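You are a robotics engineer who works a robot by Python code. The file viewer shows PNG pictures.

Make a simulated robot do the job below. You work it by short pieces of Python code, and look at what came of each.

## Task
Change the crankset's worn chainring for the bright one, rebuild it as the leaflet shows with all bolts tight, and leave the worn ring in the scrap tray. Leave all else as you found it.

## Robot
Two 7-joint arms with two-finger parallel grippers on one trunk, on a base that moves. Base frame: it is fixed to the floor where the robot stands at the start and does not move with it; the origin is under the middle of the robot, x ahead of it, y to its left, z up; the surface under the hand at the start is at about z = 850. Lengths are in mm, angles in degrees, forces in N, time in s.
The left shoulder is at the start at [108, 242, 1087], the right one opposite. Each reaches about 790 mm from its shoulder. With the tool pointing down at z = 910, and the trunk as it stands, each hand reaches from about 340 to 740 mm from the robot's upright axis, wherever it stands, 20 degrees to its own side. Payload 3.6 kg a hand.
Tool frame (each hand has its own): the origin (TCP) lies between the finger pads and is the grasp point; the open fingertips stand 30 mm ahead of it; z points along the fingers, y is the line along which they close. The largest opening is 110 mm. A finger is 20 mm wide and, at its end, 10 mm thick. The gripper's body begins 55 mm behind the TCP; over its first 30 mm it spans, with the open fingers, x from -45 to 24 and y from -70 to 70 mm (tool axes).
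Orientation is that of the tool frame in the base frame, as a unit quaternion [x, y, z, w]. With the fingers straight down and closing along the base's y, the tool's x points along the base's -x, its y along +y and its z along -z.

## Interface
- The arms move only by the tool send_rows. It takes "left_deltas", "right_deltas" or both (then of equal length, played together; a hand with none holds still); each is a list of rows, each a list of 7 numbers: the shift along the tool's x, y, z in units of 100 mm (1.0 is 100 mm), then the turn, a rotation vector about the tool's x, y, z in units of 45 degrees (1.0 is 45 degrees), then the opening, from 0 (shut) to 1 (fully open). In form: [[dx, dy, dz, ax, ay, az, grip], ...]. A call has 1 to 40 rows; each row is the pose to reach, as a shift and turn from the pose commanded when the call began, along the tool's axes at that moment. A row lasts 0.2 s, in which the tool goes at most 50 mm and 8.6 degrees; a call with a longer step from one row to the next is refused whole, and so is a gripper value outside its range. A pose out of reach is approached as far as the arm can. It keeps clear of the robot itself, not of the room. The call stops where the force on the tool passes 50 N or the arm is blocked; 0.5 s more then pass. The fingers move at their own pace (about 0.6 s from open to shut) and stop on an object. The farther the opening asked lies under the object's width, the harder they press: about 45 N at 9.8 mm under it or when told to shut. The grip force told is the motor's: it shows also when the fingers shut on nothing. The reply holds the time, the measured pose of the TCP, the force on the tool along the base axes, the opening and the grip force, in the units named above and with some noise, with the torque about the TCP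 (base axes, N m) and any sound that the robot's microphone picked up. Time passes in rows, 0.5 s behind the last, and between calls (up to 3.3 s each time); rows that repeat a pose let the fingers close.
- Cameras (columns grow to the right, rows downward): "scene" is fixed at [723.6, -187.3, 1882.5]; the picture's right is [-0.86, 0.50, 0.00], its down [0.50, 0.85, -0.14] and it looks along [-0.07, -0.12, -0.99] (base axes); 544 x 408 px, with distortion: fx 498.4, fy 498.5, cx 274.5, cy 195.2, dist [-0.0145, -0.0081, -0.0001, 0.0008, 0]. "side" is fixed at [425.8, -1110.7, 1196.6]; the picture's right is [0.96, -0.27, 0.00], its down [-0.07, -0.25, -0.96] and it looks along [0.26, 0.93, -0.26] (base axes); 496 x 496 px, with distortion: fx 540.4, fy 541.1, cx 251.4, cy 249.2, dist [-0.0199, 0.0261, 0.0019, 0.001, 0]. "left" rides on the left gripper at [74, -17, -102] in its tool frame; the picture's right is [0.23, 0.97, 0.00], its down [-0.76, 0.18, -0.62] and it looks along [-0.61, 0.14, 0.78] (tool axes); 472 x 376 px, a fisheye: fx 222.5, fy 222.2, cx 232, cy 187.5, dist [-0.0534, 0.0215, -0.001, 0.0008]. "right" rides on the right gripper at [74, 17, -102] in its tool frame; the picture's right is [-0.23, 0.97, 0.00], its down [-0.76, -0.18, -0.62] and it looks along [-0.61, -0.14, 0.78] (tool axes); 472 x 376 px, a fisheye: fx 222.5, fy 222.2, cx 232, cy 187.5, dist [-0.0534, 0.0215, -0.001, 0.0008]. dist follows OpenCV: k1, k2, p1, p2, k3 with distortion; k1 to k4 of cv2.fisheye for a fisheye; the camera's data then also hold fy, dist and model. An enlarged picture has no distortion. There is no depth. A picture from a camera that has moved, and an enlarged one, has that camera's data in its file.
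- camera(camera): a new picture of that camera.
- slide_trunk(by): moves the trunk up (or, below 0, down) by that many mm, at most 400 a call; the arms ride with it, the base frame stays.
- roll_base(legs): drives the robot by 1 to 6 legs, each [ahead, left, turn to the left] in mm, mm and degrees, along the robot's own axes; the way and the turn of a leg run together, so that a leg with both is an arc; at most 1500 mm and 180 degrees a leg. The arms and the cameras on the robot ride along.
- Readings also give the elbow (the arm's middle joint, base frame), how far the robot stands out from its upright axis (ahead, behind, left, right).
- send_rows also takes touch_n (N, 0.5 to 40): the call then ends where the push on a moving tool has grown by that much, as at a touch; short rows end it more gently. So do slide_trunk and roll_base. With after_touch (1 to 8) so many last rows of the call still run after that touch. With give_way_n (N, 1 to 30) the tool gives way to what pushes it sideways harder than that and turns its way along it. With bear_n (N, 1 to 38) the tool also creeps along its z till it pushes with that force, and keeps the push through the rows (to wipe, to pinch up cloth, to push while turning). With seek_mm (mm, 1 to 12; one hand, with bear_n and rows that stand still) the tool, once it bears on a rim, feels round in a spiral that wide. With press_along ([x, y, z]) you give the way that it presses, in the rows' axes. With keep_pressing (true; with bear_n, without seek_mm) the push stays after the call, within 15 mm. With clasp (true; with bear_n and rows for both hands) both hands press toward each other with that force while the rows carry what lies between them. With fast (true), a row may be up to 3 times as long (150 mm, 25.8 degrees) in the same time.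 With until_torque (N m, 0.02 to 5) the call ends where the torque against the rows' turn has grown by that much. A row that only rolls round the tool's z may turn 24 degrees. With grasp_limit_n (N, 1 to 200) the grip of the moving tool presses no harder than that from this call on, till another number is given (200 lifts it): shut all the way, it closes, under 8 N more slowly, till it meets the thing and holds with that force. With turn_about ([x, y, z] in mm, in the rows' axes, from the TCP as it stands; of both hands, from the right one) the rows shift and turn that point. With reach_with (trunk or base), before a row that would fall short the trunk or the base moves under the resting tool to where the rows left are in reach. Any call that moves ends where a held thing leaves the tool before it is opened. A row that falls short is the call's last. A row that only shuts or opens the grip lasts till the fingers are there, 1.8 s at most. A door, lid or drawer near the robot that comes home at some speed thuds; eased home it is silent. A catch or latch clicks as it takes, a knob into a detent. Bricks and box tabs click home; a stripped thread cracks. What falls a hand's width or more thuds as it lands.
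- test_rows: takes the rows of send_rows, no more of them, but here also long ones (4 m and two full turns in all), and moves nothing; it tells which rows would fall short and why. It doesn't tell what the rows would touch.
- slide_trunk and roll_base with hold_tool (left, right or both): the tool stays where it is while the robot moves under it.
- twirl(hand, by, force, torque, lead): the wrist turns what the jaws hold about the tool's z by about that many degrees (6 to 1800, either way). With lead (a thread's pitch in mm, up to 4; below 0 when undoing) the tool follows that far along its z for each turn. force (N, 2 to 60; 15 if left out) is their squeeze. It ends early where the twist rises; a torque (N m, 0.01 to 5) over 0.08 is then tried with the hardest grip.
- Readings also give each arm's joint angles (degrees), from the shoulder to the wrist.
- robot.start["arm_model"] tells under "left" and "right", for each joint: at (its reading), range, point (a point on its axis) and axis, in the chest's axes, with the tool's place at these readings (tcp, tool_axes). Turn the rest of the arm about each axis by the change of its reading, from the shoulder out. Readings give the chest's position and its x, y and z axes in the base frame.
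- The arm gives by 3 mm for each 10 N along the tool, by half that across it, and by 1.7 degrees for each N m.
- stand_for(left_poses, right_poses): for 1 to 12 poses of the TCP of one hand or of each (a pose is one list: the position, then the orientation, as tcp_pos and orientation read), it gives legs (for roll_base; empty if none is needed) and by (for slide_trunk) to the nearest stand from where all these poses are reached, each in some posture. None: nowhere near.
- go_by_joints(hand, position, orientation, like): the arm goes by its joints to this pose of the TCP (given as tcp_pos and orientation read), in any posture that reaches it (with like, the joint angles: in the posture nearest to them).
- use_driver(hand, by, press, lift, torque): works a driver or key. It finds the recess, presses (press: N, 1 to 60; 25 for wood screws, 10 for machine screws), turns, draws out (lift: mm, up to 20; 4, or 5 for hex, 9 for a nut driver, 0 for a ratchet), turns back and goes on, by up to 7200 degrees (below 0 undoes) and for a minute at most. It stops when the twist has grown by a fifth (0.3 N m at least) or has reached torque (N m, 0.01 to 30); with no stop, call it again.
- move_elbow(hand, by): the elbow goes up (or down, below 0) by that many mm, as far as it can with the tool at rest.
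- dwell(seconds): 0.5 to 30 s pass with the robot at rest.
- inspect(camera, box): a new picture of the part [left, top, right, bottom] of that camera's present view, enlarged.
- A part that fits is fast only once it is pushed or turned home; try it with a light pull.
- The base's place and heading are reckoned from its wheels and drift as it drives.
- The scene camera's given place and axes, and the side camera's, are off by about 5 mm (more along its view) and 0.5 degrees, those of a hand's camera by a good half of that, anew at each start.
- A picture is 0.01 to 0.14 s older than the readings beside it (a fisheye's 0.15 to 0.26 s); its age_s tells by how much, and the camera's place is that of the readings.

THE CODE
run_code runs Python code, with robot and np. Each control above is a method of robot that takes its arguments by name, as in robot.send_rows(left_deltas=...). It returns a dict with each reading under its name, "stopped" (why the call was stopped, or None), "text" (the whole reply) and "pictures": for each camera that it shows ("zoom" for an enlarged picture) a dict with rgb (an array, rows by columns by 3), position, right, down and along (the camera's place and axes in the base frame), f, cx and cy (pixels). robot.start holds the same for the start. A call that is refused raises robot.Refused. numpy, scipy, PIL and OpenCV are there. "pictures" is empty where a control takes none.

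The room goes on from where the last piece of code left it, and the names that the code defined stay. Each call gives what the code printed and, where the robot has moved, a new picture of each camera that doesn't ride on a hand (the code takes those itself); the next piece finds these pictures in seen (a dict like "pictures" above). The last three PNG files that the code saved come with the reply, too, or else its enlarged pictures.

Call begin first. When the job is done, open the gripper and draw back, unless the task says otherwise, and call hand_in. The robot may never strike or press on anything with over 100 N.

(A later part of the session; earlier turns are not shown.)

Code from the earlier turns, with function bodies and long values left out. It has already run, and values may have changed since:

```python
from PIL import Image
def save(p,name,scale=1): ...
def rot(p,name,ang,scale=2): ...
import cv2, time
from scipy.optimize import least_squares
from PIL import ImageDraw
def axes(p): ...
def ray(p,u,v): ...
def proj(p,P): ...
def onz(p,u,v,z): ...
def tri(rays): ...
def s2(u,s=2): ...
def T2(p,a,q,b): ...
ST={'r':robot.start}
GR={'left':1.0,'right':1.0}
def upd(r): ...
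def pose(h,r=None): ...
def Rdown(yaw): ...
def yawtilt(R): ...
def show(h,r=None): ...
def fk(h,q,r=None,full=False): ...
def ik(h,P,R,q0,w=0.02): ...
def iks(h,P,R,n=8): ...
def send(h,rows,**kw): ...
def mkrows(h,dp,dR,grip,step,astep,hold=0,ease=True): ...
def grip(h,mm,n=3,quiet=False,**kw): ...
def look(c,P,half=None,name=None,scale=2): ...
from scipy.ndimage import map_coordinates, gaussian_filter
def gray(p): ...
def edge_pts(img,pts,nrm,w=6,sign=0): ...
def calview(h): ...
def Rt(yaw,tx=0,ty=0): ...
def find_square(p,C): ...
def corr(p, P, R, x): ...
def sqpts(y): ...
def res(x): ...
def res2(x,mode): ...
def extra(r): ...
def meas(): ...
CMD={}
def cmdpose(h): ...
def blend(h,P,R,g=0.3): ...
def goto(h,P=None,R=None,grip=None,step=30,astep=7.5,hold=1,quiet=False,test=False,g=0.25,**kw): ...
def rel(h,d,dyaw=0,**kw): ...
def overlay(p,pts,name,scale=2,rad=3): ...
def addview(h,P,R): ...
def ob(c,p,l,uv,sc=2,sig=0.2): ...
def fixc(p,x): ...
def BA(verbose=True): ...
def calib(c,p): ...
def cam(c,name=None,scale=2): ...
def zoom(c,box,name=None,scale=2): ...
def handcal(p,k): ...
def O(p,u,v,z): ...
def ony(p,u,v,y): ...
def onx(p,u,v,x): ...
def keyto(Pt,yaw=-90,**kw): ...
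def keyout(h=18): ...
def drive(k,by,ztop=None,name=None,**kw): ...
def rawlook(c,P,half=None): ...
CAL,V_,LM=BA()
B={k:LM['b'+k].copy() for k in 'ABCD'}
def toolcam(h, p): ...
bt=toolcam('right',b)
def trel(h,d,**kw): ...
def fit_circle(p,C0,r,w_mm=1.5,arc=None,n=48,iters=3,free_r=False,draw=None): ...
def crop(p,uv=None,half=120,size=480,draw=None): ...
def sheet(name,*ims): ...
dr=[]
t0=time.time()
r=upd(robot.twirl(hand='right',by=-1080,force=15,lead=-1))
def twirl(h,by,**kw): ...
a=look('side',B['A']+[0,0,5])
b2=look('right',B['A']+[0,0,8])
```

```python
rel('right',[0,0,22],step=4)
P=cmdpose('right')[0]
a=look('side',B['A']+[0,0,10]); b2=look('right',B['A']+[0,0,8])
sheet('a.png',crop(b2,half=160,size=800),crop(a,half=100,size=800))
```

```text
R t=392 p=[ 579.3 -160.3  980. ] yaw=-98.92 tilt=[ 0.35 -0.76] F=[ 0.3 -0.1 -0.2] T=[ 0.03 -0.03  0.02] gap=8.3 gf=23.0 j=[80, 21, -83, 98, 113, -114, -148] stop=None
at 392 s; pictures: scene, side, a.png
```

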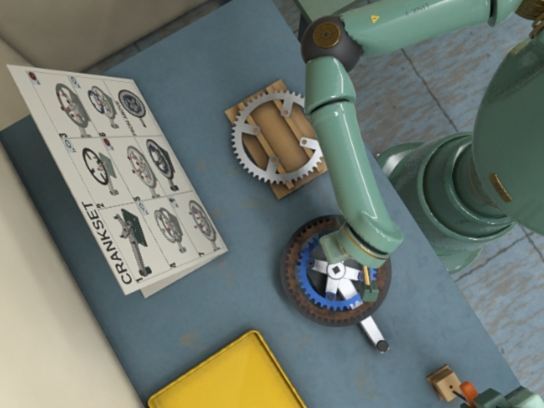

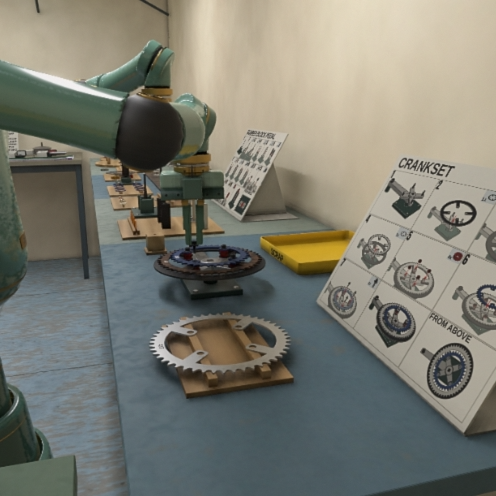

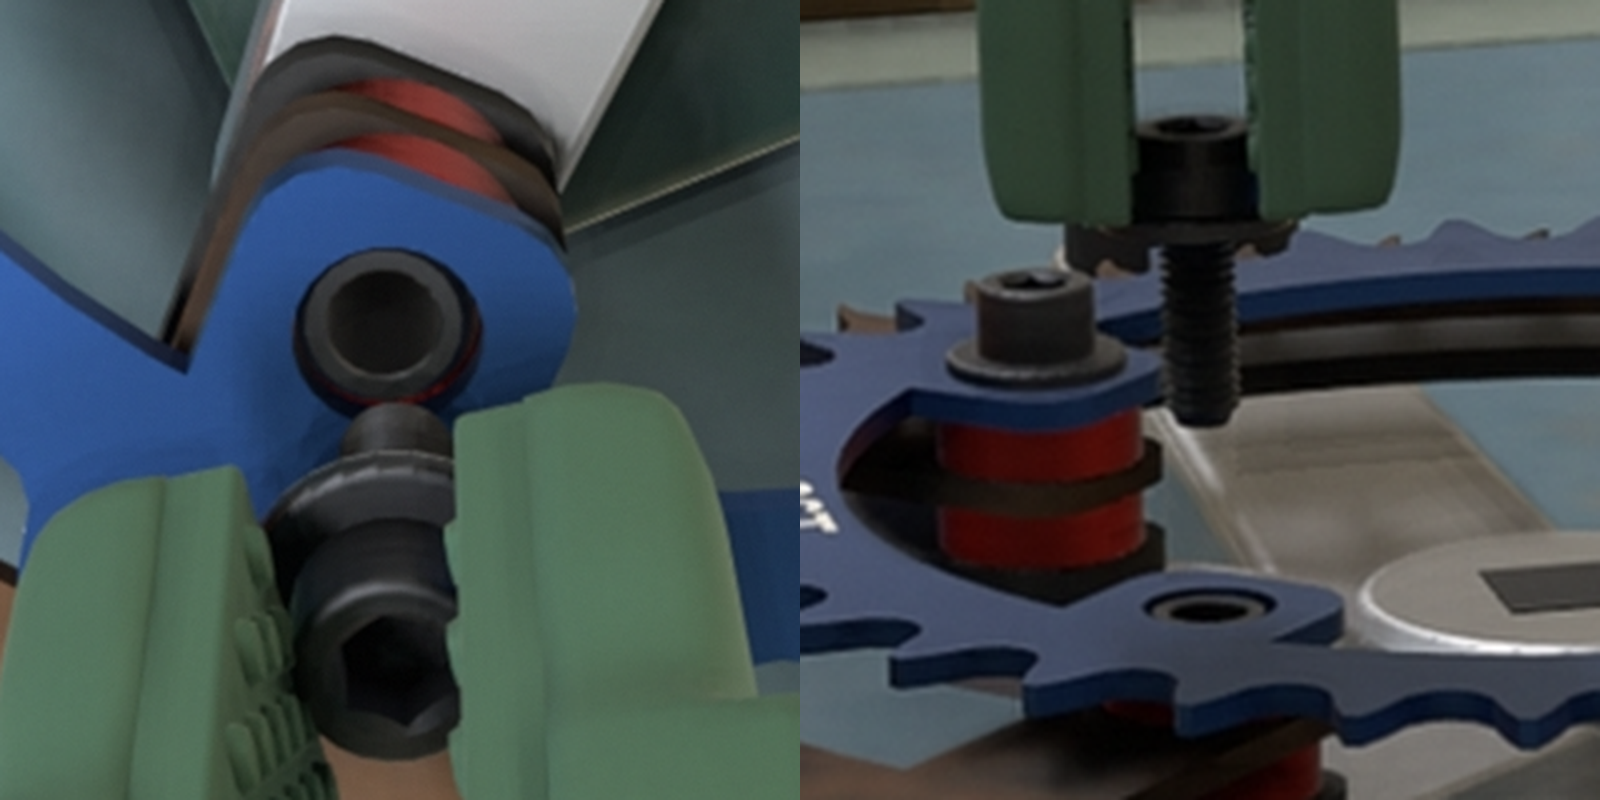

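```python
dr=[]; print('hole',fit_circle(b2,[580.5,-160.4,916.3],5.25,0.7,draw=dr,free_r=True,arc=[(-130,130)])); print('bore',fit_circle(b2,[580.5,-160.4,915.5],3.2,0.7,draw=dr,free_r=True)); print('post',fit_circle(b2,[580.5,-160.4,915.5],4.3,0.5,draw=dr,free_r=True))
def cpx(u,v,half,size,p,off=0): 
    H,W=p['rgb'].shape[:2]; k=size/(2*half); return ((u-off+.5)/k-.5+int(W/2-half),(v+.5)/k-.5+int(H/2-half))
def onyr(p,u,v,y):
    o,d=ray(p,u,v); return o+d*(y-o[1])/d[1]
for uv in [(1204,421),(1180,421),(1226,421),(1199,234),(1193,127)]: print(uv,onyr(a,*cpx(*uv,100,800,a,800),-160.4))
print(P)
def uyaw(h):
    y=yawtilt(cmdpose(h)[1])[0]; j=ST['r'][h+'_joint angles'][6]; g=(106-j) if h=='right' else (j-106)
    return y+360*np.round((g-y)/360)
def yawto(h,y,P=None,**kw):
    y0=uyaw(h); p0=cmdpose(h)[0]; P=p0 if P is None else np.array(P,float)
    if abs(y-y0)>140:
        r=goto(h,(p0+P)/2,(y0+y)/2,quiet=True,hold=0,g=0)
        if r['stopped']: return r
    return goto(h,P,y,**kw)
yawto('right',90,[580,-200,1000])
PB={k:np.array([x,-590.]) for k,x in zip('ABCD',(510,560,610,660))}
goto('right',[*PB['A'],980],90,quiet=True)
goto('right',[*PB['A'],906],90,step=15,hold=2)
a=look('side',[*PB['A'],865]); b3=look('right',[*PB['A'],865])
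sheet('a.png',crop(b2,draw=dr),crop(b3,half=160),crop(a,half=140))
```

```text
hole (array([ 580.16, -160.87,  916.3 ]), np.float64(4.540352138279984), np.float64(0.038012590635768215))
bore (array([ 580.4 , -160.98,  915.5 ]), np.float64(3.7915464387866233), np.float64(0.11622593696030636))
post (array([ 580.32, -160.85,  915.5 ]), np.float64(3.872437492562161), np.float64(0.08339272827839428))
(1204, 421) [ 581.29 -160.4   931.65]
(1180, 421) [ 579.42 -160.4   931.78]
(1226, 421) [ 583.   -160.4   931.52]
(1199, 234) [ 581.32 -160.4   946.55]
(1193, 127) [ 581.09 -160.4   955.05]
[ 579.3 -160.6  980.3]
R t=398 p=[ 582.4 -201.3  999.9] yaw=89.84 tilt=[0.   0.16] F=[ 0.4 -0.5 -0.6] T=[ 0.    0.03 -0.04] gap=8.3 gf=22.9 j=[100, 28, -105, 102, 118, -91, 11] stop=None
R t=404 p=[ 510.8 -590.2  906. ] yaw=90.00 tilt=[0.   0.16] F=[-1.   0.7  0.2] T=[-0.01 -0.05 -0.01] gap=8.3 gf=23.2 j=[86, 81, -108, 99, 105, -75, -50] stop=None
at 404 s; pictures: scene, side, a.png
```

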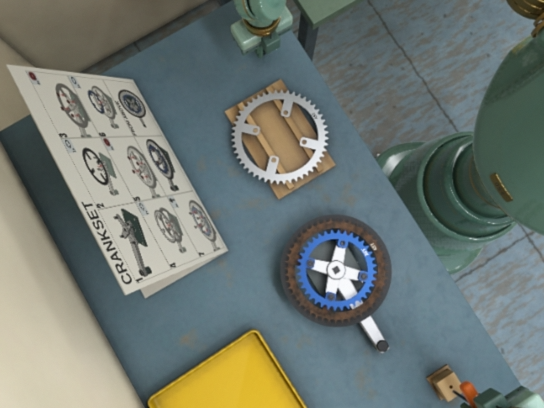

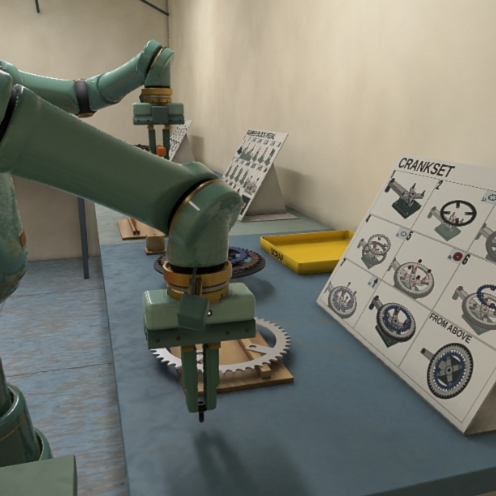

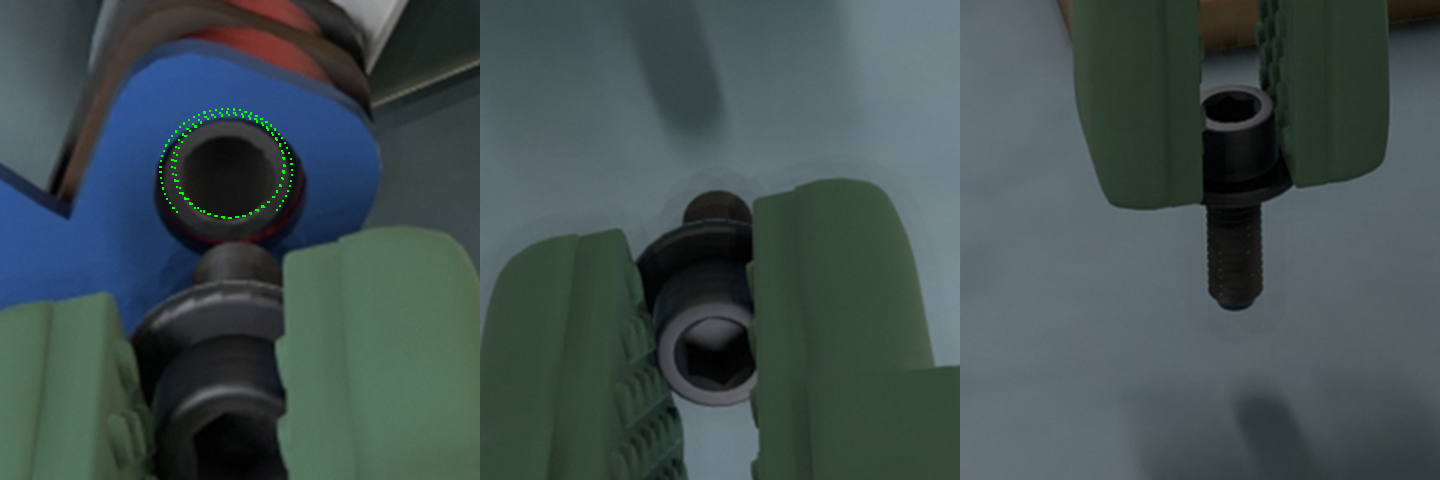

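```python
def meanF(h,s=1.0):
    r=upd(robot.dwell(seconds=s)); return np.array(r[h+'_mean force'])
rel('right',[0,0,-4.5],step=2,quiet=True)
F0=meanF('right',1.5); print(F0)
rel('right',[0,0,-8],step=0.3,touch_n=1.5,hold=0)
print(meanF('right',1.5)-F0); show('right')
a=look('side',[*PB['A'],865]); b3=look('right',[*PB['A'],865])
sheet('a.png',crop(b3,half=160),crop(a,half=140))
```

```text
[ 0.04  0.08 -0.07]
   >> stopped in row 15 (right hand): the force on the tool changed by as much as was asked; the commanded pose now lies on the row's line, as far along as the tool got
R t=410 p=[ 510.9 -589.2  898.3] yaw=90.00 tilt=[0.08 0.08] F=[-1.   0.2  0.9] T=[0.   0.02 0.  ] gap=8.3 gf=23.1 j=[85, 81, -108, 98, 104, -74, -50] stop=stopped in row 15 (right hand): the force on the tool changed by as much as was asked; the commanded pose now lies on the row's line, as far along as the tool got
[-0.28 -0.18  1.55]
R t=412 p=[ 510.9 -589.2  898.3] yaw=90.00 tilt=[0.08 0.08] F=[ 0.3 -0.3  1.3] T=[0.01 0.02 0.04] gap=8.3 gf=23.1 j=[85, 81, -108, 98, 104, -74, -50] stop=None
at 412 s; pictures: scene, side, a.png
```

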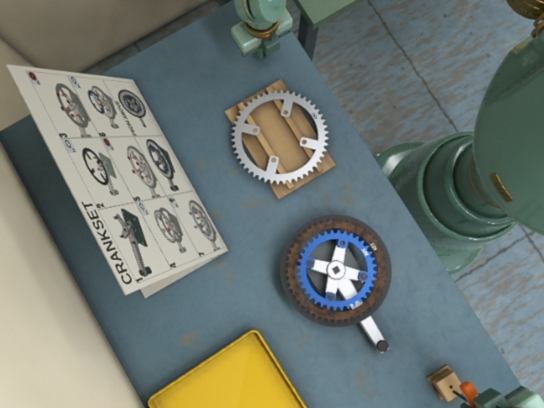

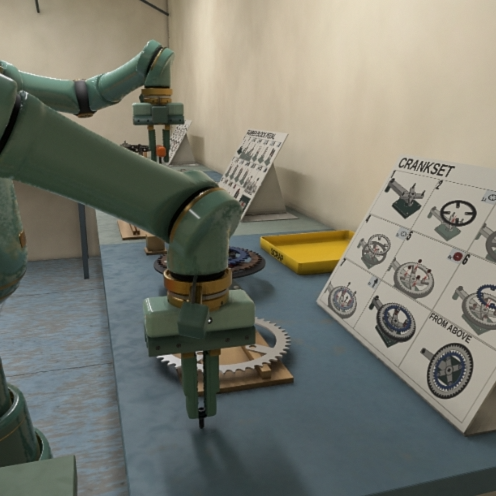

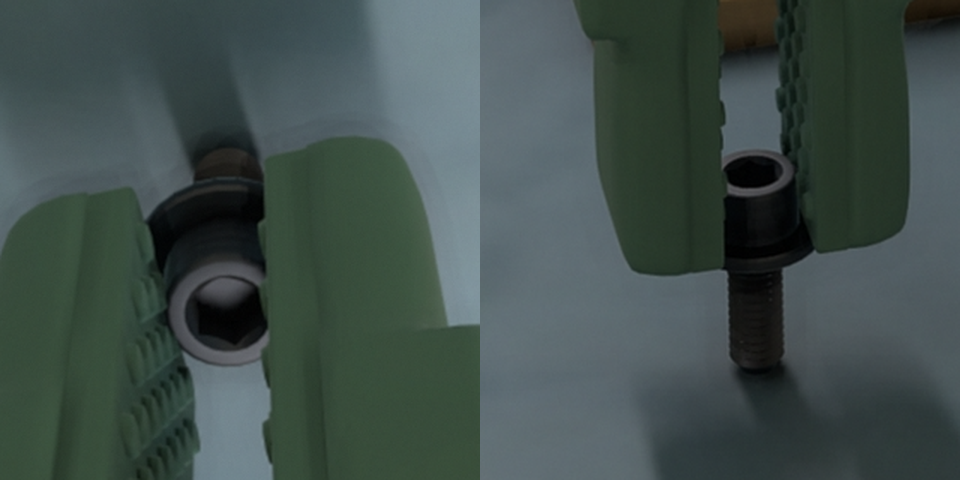

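```python
rel('right',[0,0,0.25],quiet=True); print(meanF('right',1.0)-F0)
grip('right',0,5,grasp_limit_n=3)
print(meanF('right',1.0)-F0)
grip('right',13,5)
a=look('side',[*PB['A'],865]); b3=look('right',[*PB['A'],865])
robot.dwell(seconds=3)
a2=look('side',[*PB['A'],865])
sheet('a.png',crop(b3,half=160),crop(a,half=140),crop(a2,half=140))
```

```text
[-0.06 -0.17 -0.03]
R t=414 p=[ 511.3 -589.3  898.8] yaw=90.00 tilt=[0.08 0.08] F=[-0.4  0.2  0.2] T=[-0.01 -0.03 -0.03] gap=8.3 gf=23.3 j=[85, 81, -108, 98, 104, -74, -50] stop=None
[-0.21  0.04 -0.01]
R t=417 p=[ 511.3 -589.9  897.7] yaw=90.00 tilt=[0.08 0.08] F=[-0.6  0.8 -0.7] T=[-0.03  0.04  0.03] gap=13.3 gf=0.1 j=[85, 81, -108, 98, 104, -74, -50] stop=None
at 420 s; pictures: scene, side, a.png
```

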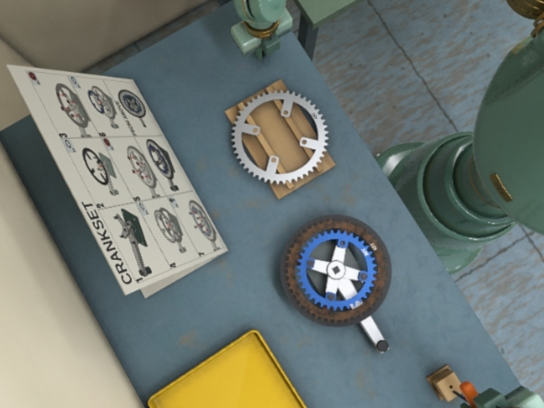

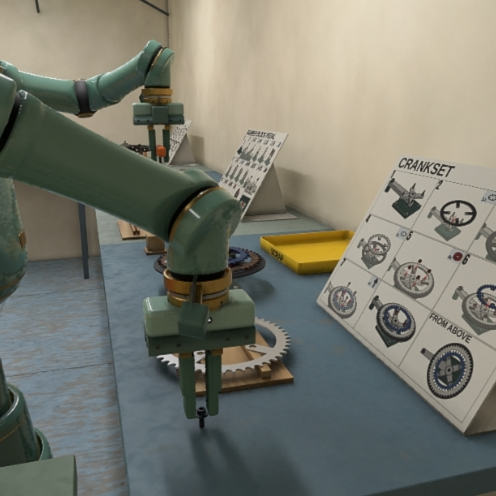

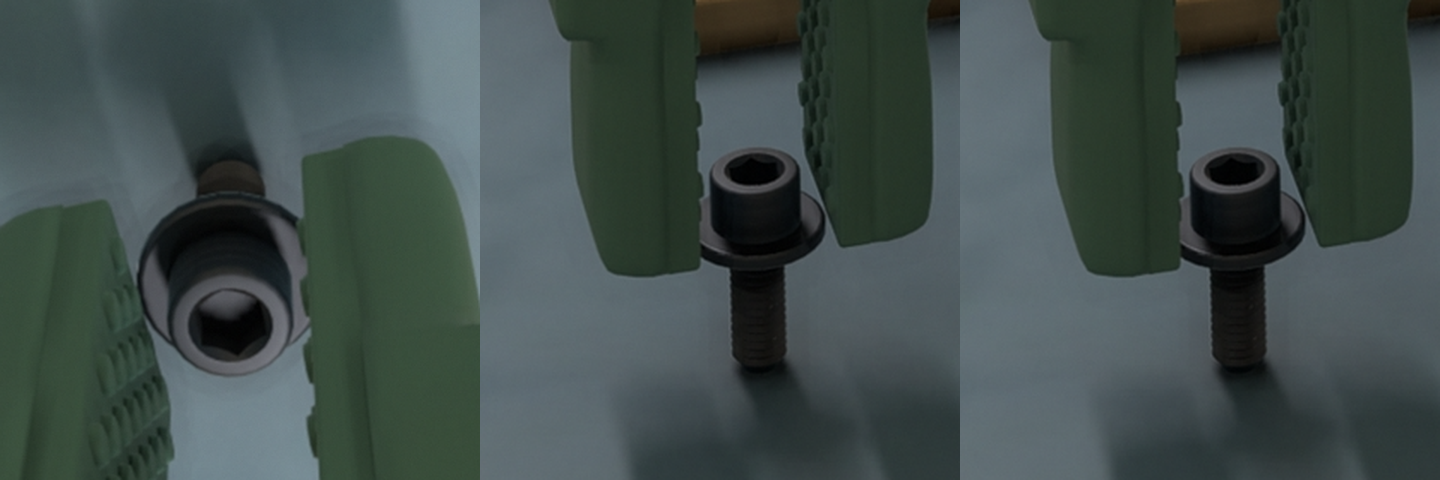

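```python
grip('right',22,3,quiet=True)
rel('right',[0,0,15],step=4,quiet=True); rel('right',[0,0,75],quiet=True)
aA=look('side',[*PB['A'],865])
FC=np.array([0.1,0.15])  # finger centre in hand-camera tool coords
def center_on(h,Pw,r,arc,n=2,tol=0.25,w=1.5,bias=(0,0)):
    # Pw: world position of a circle (z exact); servo the tool axis onto it
    for it in range(n+1):
        P,R=cmdpose(h); b=look(h,Pw); bt=toolcam(h,b); dr=[]
        c0=R.inv().apply(Pw-P); c,_,e=fit_circle(bt,c0,r,w,arc=arc,draw=dr); d=c[:2]-FC-np.array(bias)
        print('   offset',d,'res',round(e,2))
        if np.abs(d).max()<tol or it==n or np.abs(d).max()>4: break
        trel(h,[d[0],d[1],0],quiet=True,hold=2)
    return crop(bt,proj(bt,c),draw=dr),d
def take_bolt(k):
    yawto('right',90,[B[k][0],B[k][1],990],quiet=True)
    goto('right',[B[k][0],B[k][1],968],90,grip=20/110,hold=2,quiet=True,step=10)
    goto('right',[B[k][0],B[k][1],957],90,hold=2,step=6,quiet=True)
    im,d=center_on('right',np.array([B[k][0],B[k][1],918.3]),7.4,[(-110,110)])
    if np.abs(d).max()>1: return im,None
    r=rel('right',[0,0,949.2-cmdpose('right')[0][2]],step=3,touch_n=4)
    if r['stopped']: return im,None
    r=twirl('right',-1800,force=15,lead=-1)
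    a=look('side',B[k]+[0,0,5]); return im,crop(a,half=80)
im,im2=take_bolt('D')
sheet('a.png',crop(aA,half=140),im,*([im2] if im2 is not None else []))
```

```text
offset [0.98 1.09] res 0.03
   offset [-0.84 -0.37] res 0.03
   offset [-0.72 -0.31] res 0.03
R t=434 p=[ 654.2 -157.8  949.4] yaw=90.00 tilt=[-0.16 -0.16] F=[-0.6 -0.2 -0.7] T=[-0.03 -0.03  0.  ] gap=20.4 gf=0.1 j=[89, 14, -101, 74, 115, -91, -2] stop=None
   >> fingers rolled: -1060.0 | strokes: 7
R t=501 p=[ 654.4 -158.8  954. ] yaw=-108.96 tilt=[-0.51 -0.08] F=[ 0.1 -0.2  1.1] T=[-0.02  0.01 -0.02] gap=15.0 gf=0.1 j=[71, 12, -70, 74, 103, -119, -155] stop=None
wall 60
at 501 s; pictures: scene, side, a.png
```

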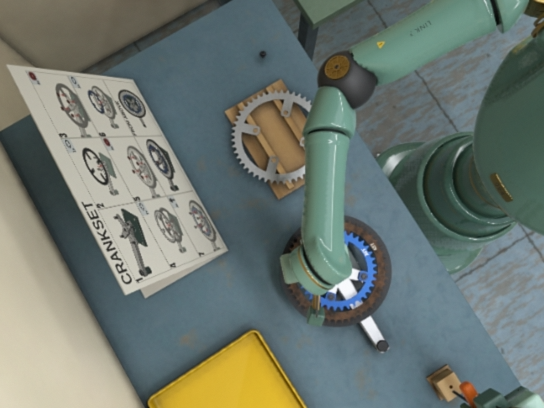

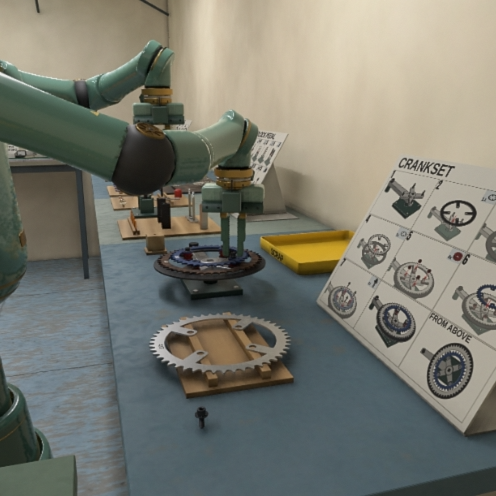

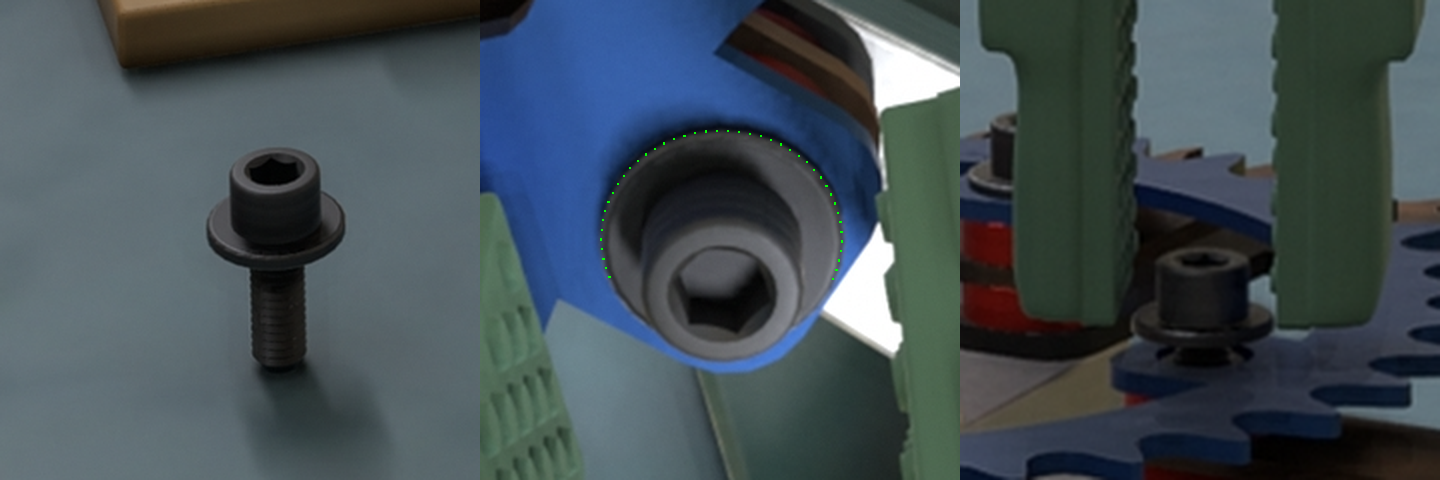

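```python
def finish_bolt(k):
    for i in range(2):
        if 'come off' in str(ST['r']['stopped']): break
        twirl('right',-720,force=15,lead=-1)
    ok='come off' in str(ST['r']['stopped'])
    if ok: rel('right',[0,0,24],step=4)
    a=look('side',B[k]+[0,0,15]); return ok,crop(a,half=100)
def stand_bolt(k):
    yawto('right',90,[B[k][0]-20,-220,1000],quiet=True)
    goto('right',[*PB[k],980],90,quiet=True)
    goto('right',[*PB[k],908],90,step=15,hold=2,quiet=True)
    rel('right',[0,0,-5],step=2,quiet=True)
    a0=look('side',[*PB[k],865])
    r=rel('right',[0,0,-10],step=0.3,touch_n=1.5,hold=0,quiet=True)
    if not r['stopped']: return crop(a0,half=140)
    F=meanF('right',1.0); print('F',F)
    rel('right',[0,0,min(0.4,max(0,(F[2]-0.4)*0.17))],quiet=True); print('F',meanF('right',1.0))
    grip('right',13,5,quiet=True); grip('right',22,4,quiet=True)
    rel('right',[0,0,15],step=4,quiet=True); rel('right',[0,0,75],quiet=True)
    a=look('side',[*PB[k],865]); return np.hstack([crop(a0,half=140),crop(a,half=140)])
def extra(r):
    keys=('clock','left_','right_','trunk travel','robot x','stands out','chest ','left joints allow','right joints allow','stopped')
    out=[l for l in r['text'].split('\n') if l and not l.startswith(keys)]
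    if out: print('   >>',' | '.join(out))
def show(h,r=None):
    r=r or ST['r']; p,R=pose(h,r); y,t=yawtilt(R)
    print(f"{h[0].upper()} t={r['clock']:.0f} p={p} yaw={y:.2f} tilt={t} F={np.array(r[h+'_wrist_force'])} T={np.array(r[h+'_torque'])} gap={r[h+'_finger_gap']} gf={r[h+'_grasp_force']} j={np.round(r[h+'_joint angles']).astype(int).tolist()}"+(f" STOP={str(r['stopped']).split('; the commanded')[0]}" if r.get('stopped') else ''))
ok,im=finish_bolt('D')
if ok: sheet('a.png',im,stand_bolt('D'))
else: sheet('a.png',im)
```

```text
>> fingers rolled: -180.0 | strokes: 2
R t=516 p=[ 655.6 -159.7  958.4] yaw=-108.71 tilt=[-0.6  -0.15] F=[-0.3  0.5 -0.2] T=[ 0.03  0.03 -0.01] gap=8.5 gf=25.2 j=[71, 12, -69, 74, 104, -120, -155] STOP=it has come off its thread and is still held
wall 11
R t=518 p=[ 653.7 -158.3  982.8] yaw=-108.71 tilt=[-0.6  -0.15] F=[-0.1 -0.3 -0.7] T=[-0.01  0.03  0.  ] gap=8.5 gf=25.5 j=[74, 13, -70, 76, 108, -123, -151]
R t=535 p=[ 658.9 -589.6  897.7] yaw=90.08 tilt=[ 0.08 -0.08] F=[ 0.2 -0.3  2. ] T=[-0.06  0.    0.01] gap=8.5 gf=25.1 j=[71, 53, -78, 57, 108, -90, -60] STOP=stopped in row 19 (right hand): the force on the tool changed by as much as was asked
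F [ 0.68 -0.04  1.86]
F [-0.08  0.07 -0.16]
at 543 s; pictures: scene, side, a.png
```

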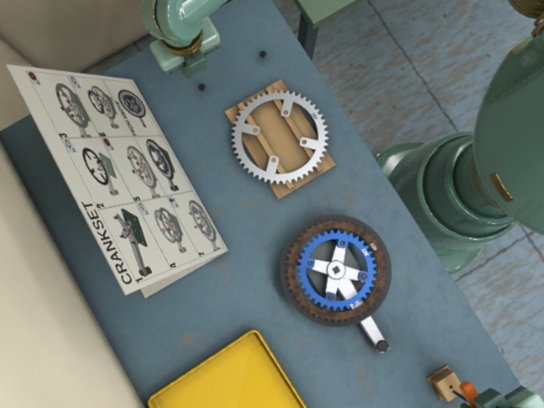

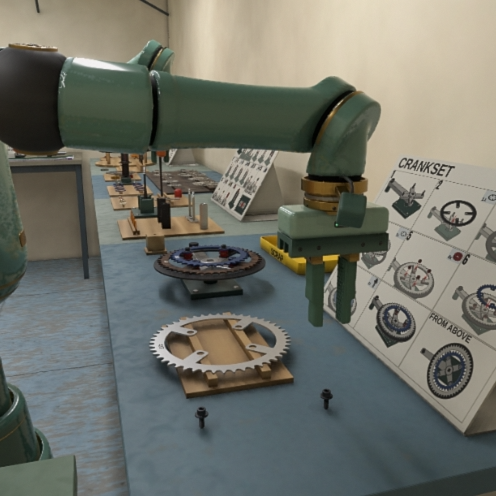

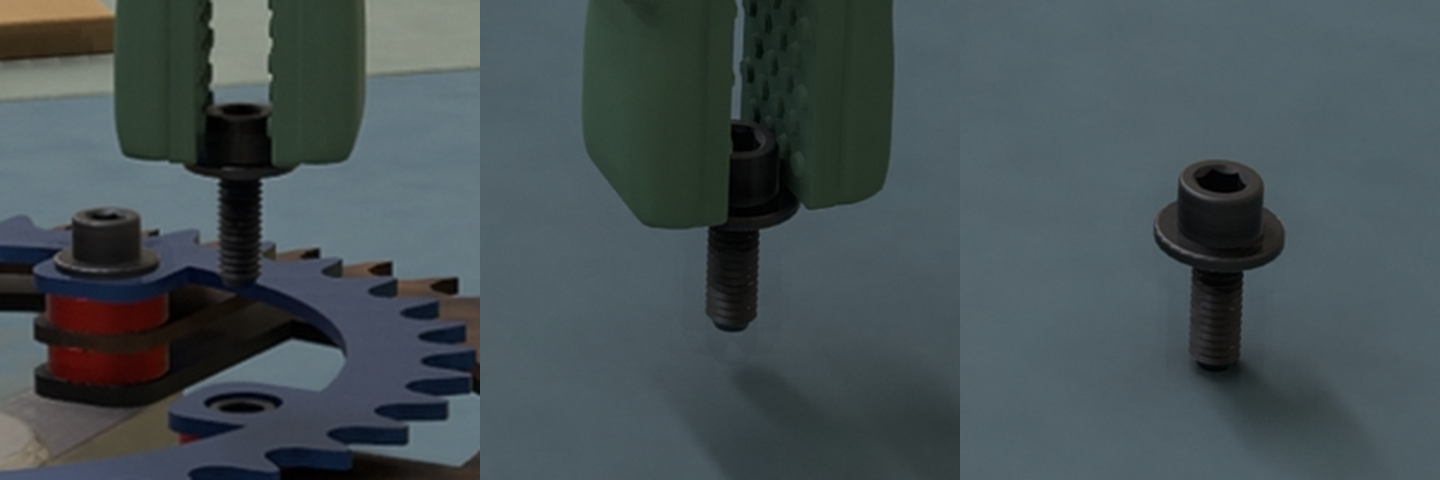

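```python
im,im2=take_bolt('C')
if im2 is not None:
    ok,im3=finish_bolt('C')
    sheet('a.png',im,im3)
    if ok: sheet('b.png',stand_bolt('C'))
else: sheet('a.png',im)
```

```text
offset [0.83 1.49] res 0.04
   offset [0.38 0.67] res 0.03
   offset [-0.03 -0.74] res 0.02
R t=553 p=[650.8 -86.5 949.2] yaw=89.84 tilt=[-0.16 -0.16] F=[ 0.1  0.  -0.8] T=[ 0.02 -0.04  0.01] gap=20.3 gf=0.0 j=[82, 2, -89, 63, 109, -102, 3]
   >> fingers rolled: -1060.0 | strokes: 7
R t=622 p=[652.7 -86.2 952.9] yaw=-108.80 tilt=[-0.41 -0.01] F=[-0.3  0.   0.1] T=[-0.04  0.02  0.01] gap=16.8 gf=0.1 j=[69, -2, -65, 62, 97, -122, -154]
wall 61
   >> fingers rolled: -170.0 | strokes: 2
R t=637 p=[652.2 -85.4 957.8] yaw=-118.56 tilt=[-0.71 -0.15] F=[-0.2  0.6 -0.1] T=[ 0.   -0.01 -0.01] gap=8.5 gf=22.9 j=[70, -2, -64, 62, 98, -123, -143] STOP=it has come off its thread and is still held
wall 12
R t=639 p=[652.6 -85.7 983.3] yaw=-118.66 tilt=[-0.71 -0.15] F=[-1.  -0.5  0.3] T=[0. 0. 0.] gap=8.5 gf=22.8 j=[72, -2, -64, 64, 102, -127, -140]
R t=657 p=[ 609.9 -590.1  898.5] yaw=90.00 tilt=[ 0.08 -0.08] F=[ 0.2 -0.3  0. ] T=[ 0.   -0.01  0.  ] gap=8.5 gf=23.2 j=[61, 62, -68, 74, 105, -91, -53] STOP=stopped in row 20 (right hand): the force on the tool changed by as much as was asked
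F [0.59 0.1  0.81]
F [0.02 0.02 0.22]
at 665 s; pictures: scene, side, a.png, b.png
```

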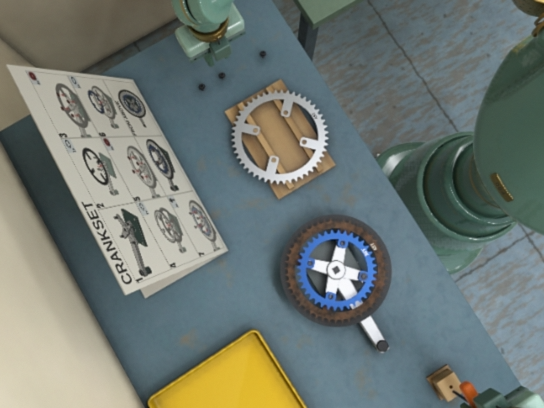

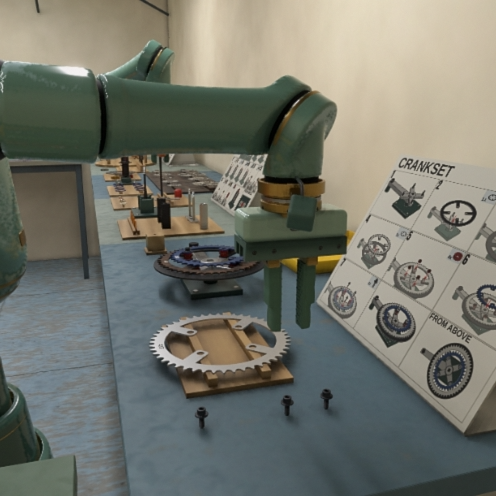

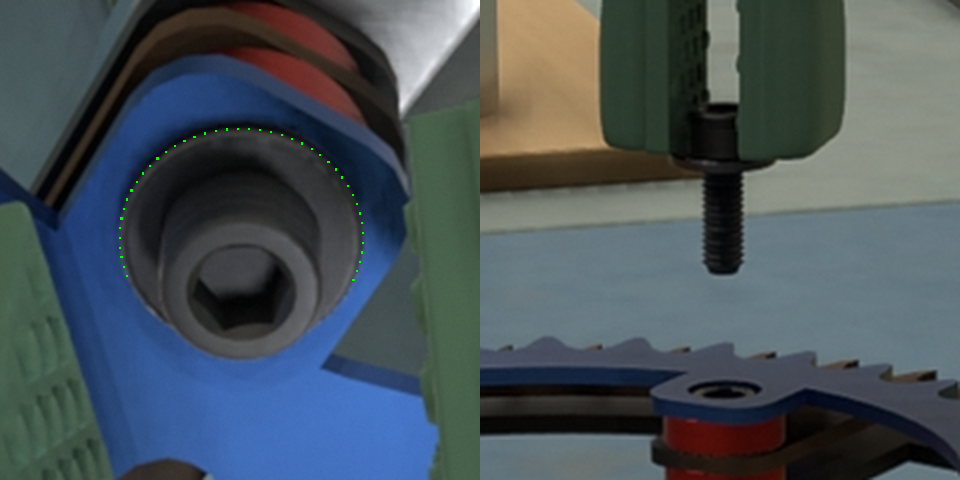

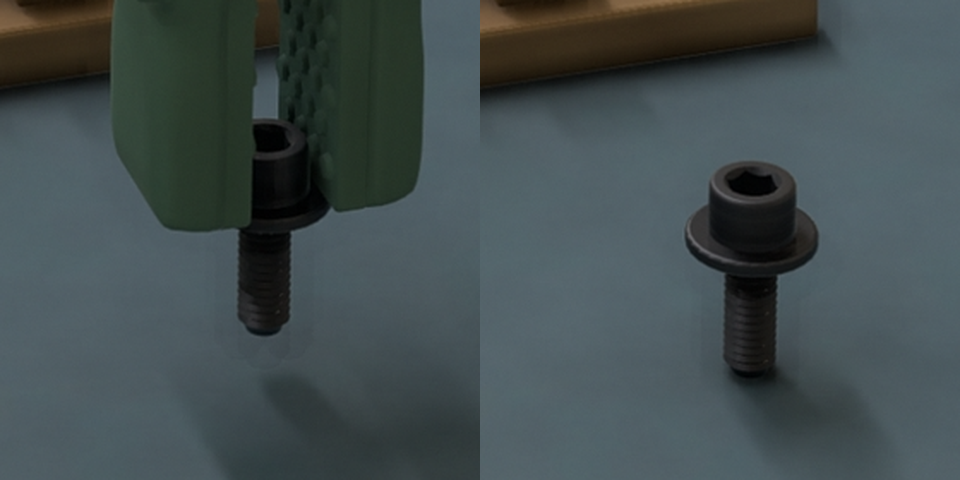

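```python
im,im2=take_bolt('B')
if im2 is not None:
    ok,im3=finish_bolt('B')
    sheet('a.png',im,im3)
    if ok: sheet('b.png',stand_bolt('B'))
else: sheet('a.png',im)
```

```text
offset [1.04 0.31] res 0.07
   offset [0.14 0.46] res 0.09
   offset [-0.2   0.46] res 0.09
R t=674 p=[580.2 -86.5 948.9] yaw=89.84 tilt=[-0.16  0.  ] F=[ 0.1 -1.1  0.2] T=[ 0.   -0.03  0.  ] gap=20.4 gf=0.0 j=[78, 8, -86, 85, 107, -108, 21]
   >> fingers rolled: -1080.0 | strokes: 7
R t=743 p=[580.3 -84.5 954.1] yaw=-89.03 tilt=[-0.73 -0.25] F=[-0.5  0.3  0. ] T=[-0.02 -0.01 -0.01] gap=15.6 gf=0.1 j=[73, 7, -80, 84, 106, -117, -158]
wall 59
   >> fingers rolled: -180.0 | strokes: 2
R t=757 p=[579.6 -86.1 959.3] yaw=-88.86 tilt=[-0.81 -0.49] F=[ 0.4 -0.5  0.6] T=[ 0.01  0.07 -0.01] gap=8.5 gf=23.3 j=[74, 7, -80, 85, 108, -117, -157] STOP=it has come off its thread and is still held
wall 11
R t=760 p=[580.1 -87.5 982.2] yaw=-88.86 tilt=[-0.81 -0.49] F=[ 0.2  0.5 -0.2] T=[ 0.02  0.   -0.02] gap=8.5 gf=22.8 j=[77, 8, -80, 86, 112, -119, -155]
R t=778 p=[ 561.  -589.9  897.3] yaw=90.00 tilt=[0.   0.16] F=[-0.1 -0.5  0.6] T=[-0.01  0.02 -0.02] gap=8.5 gf=23.3 j=[81, 72, -101, 87, 108, -76, -53] STOP=stopped in row 19 (right hand): the force on the tool changed by as much as was asked
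F [-0.06  0.09  1.19]
F [0.01 0.08 1.41]
at 786 s; pictures: scene, side, a.png, b.png
```

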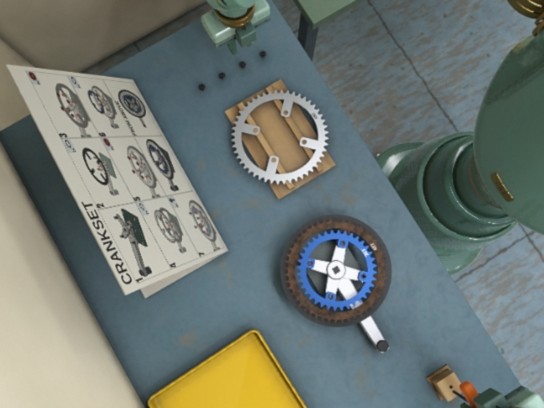

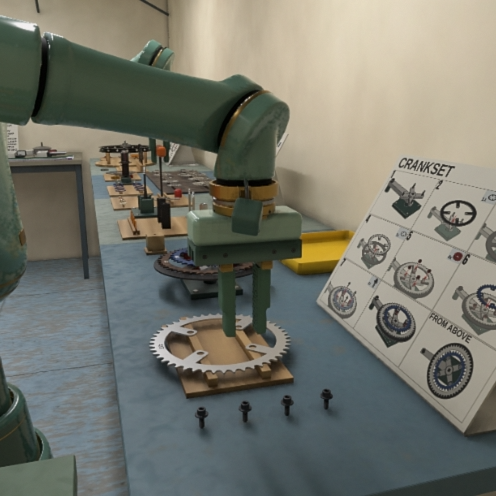

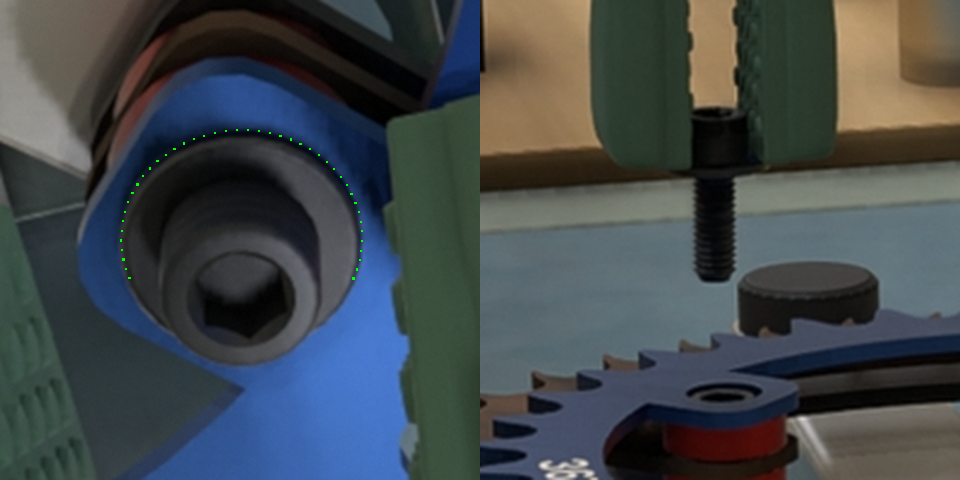

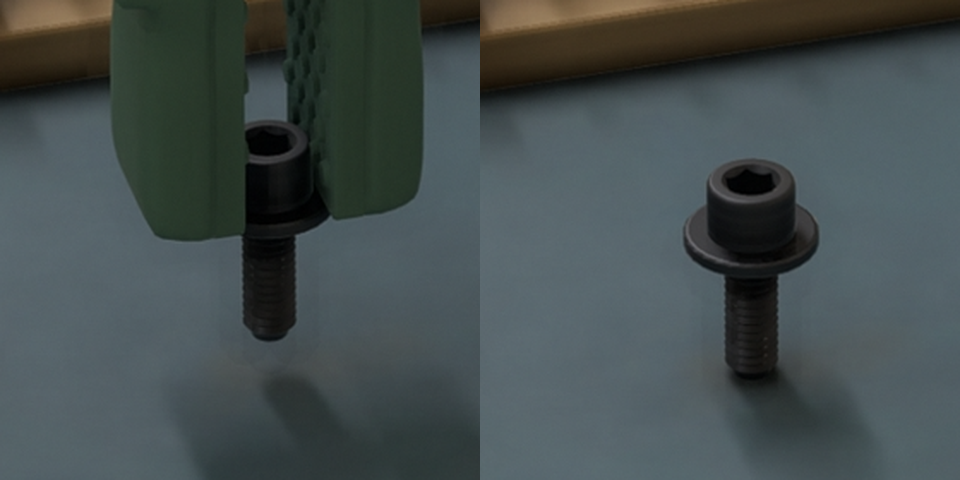

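```python
goto('right',[520,-420,1050],90,quiet=True)
CC=np.mean([B[k] for k in 'ABCD'],0)
zsb=look('scene',[CC[0],CC[1],916],None,'a.png'); zsw=look('scene',[CC[0],CC[1],916],80)
def polar(p,C,z,rs,th):
    R_,T_=np.meshgrid(rs,th,indexing='ij'); W=np.c_[C[0]+(R_*np.cos(T_)).ravel(),C[1]+(R_*np.sin(T_)).ravel(),np.full(R_.size,z)]
    uv=proj(p,W); return np.stack([map_coordinates(p['rgb'][...,k].astype(float),[uv[:,1],uv[:,0]],order=1).reshape(R_.shape) for k in range(3)],-1)
th=np.radians(np.arange(0,360,0.25)); rs=np.arange(40,115,0.25)
im=polar(zsw,CC,916.3,rs,th); blue=(im[...,2]-im[...,0])>45
for rr in (58,59,60,61,68,69,70,71,74,75,76,77): print(rr,round(blue[np.argmin(abs(rs-rr))].mean(),2),end='; ')
v=blue[np.argmin(abs(rs-73))].astype(float); print('blue tooth phase',np.degrees(np.angle((v*np.exp(36j*th)).sum()))/36)
im2=polar(zsw,CC,907.3,rs,th); Image.fromarray(np.vstack([im,im2]).astype(np.uint8)).save('b.png')
print('bolt angles',[round(np.degrees(np.arctan2(*(B[k]-CC)[1::-1])),2) for k in 'ABCD'],CC)
for P,y in (([850,15,885],-90),([573,-330,900],-180),([573,-330,900],0),([487,-415,900],-90)):
    print(P,y,goto('left',P,y,test=True))
```

```text
58 0.23; 59 0.84; 60 1.0; 61 1.0; 68 1.0; 69 1.0; 70 0.84; 71 0.61; 74 0.39; 75 0.32; 76 0.24; 77 0.09; blue tooth phase -3.776909328702656
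bolt angles [np.float64(-133.59), np.float64(136.23), np.float64(46.23), np.float64(-43.75)] [ 617.05 -122.77  923.67]
[850, 15, 885] -90 left hand would fall short: row 1 (row 1: the arm is stretched; short by 102.0 mm and 0.0 degrees; the last pose is in reach with the trunk moved by -250.0 mm; with reach_with the robot looks for a place from which the rows are in reach)
[573, -330, 900] -180 left hand would fall short: row 1 (row 1: joint 2 at its end (1 is at the shoulder); short by 66.0 mm and 11.0 degrees; no clear posture reaches the last pose from here; it does with the base 0.0 mm ahead and -100.0 to the left; it does with the tool turned by [-21.0, -21.0, 0.0] degrees about the base axes; with reach_with the robot looks for a place from which the rows are in reach)
[573, -330, 900] 0 left hand would fall short: row 1 (row 1: joint 2 at its end (1 is at the shoulder); short by 66.0 mm and 11.0 degrees; no clear posture reaches the last pose from here; it does with the base 0.0 mm ahead and -100.0 to the left; it does with the tool turned by [-21.0, -21.0, 0.0] degrees about the base axes; with reach_with the robot looks for a place from which the rows are in reach)
[487, -415, 900] -90 left hand would fall short: row 1 (row 1: joint 2 at its end (1 is at the shoulder); short by 128.0 mm and 0.0 degrees; no clear posture reaches the last pose from here; it does with the base 0.0 mm ahead and -200.0 to the left; with reach_with the robot looks for a place from which the rows are in reach)
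at 788 s; pictures: scene, side, a.png, b.png
```

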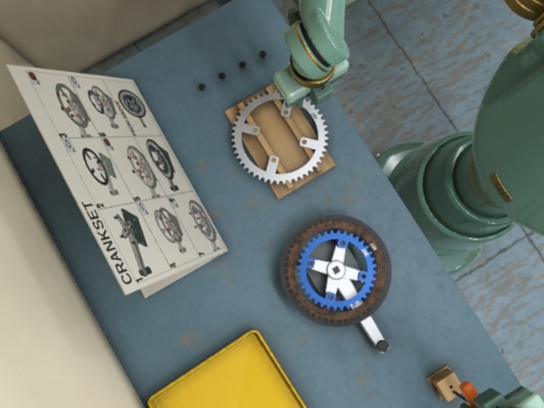

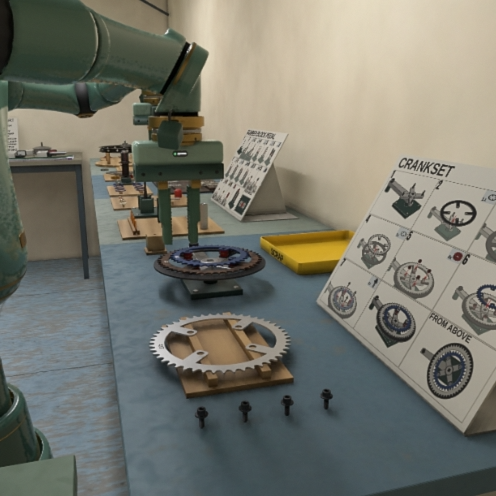

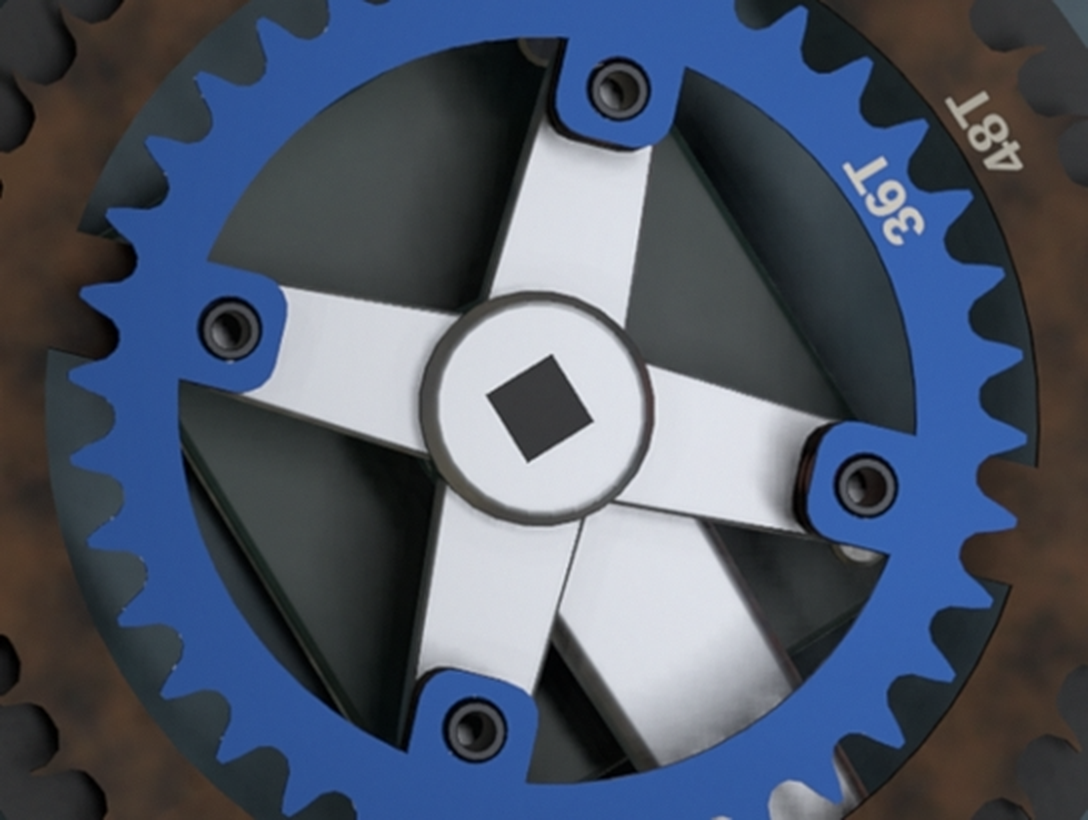

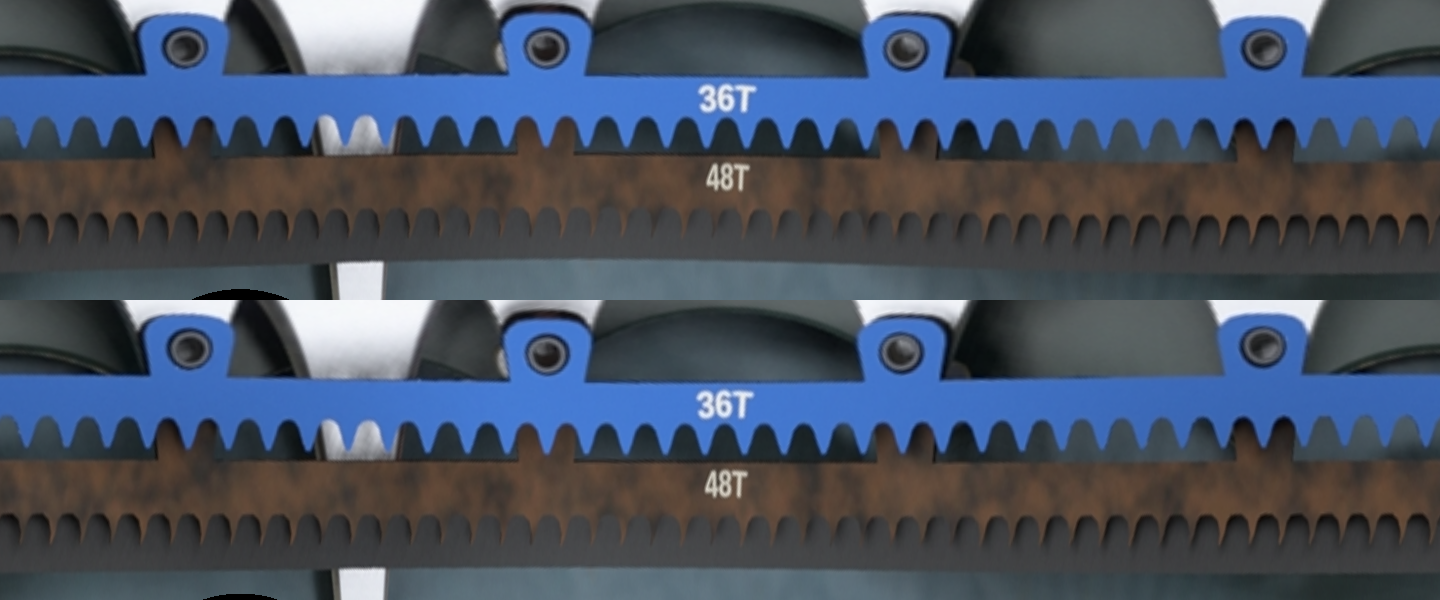

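```python
KH=np.mean([LM['k%d'%i] for i in range(4)],0); print(KH)
keyto(KH+[0,0,28.6],-88.4,hold=2,step=15)
keyto(KH+[0,0,4],-88.4,hold=2,step=6)
a=look('side',KH+[0,0,10]); b=look('left',KH); c=look('scene',KH)
sheet('a.png',crop(a,half=60),crop(b,half=236),crop(c,proj(c,KH),half=100))
```

```text
[540.2  176.2  893.96]
L t=790 p=[ 539.   176.7 1032.3] yaw=-89.03 tilt=[0.16 0.16] F=[-0.5  0.4 -0.7] T=[-0.03 -0.02  0.  ] gap=16.8 gf=44.5 j=[69, 60, -63, 119, 124, -124, 10]
L t=792 p=[ 539.1  177.9 1007.9] yaw=-88.54 tilt=[0.24 0.08] F=[-0.2  0.  -0.6] T=[-0.02  0.02 -0.03] gap=16.8 gf=44.6 j=[65, 59, -62, 118, 118, -121, 8]
at 792 s; pictures: scene, side, a.png
```

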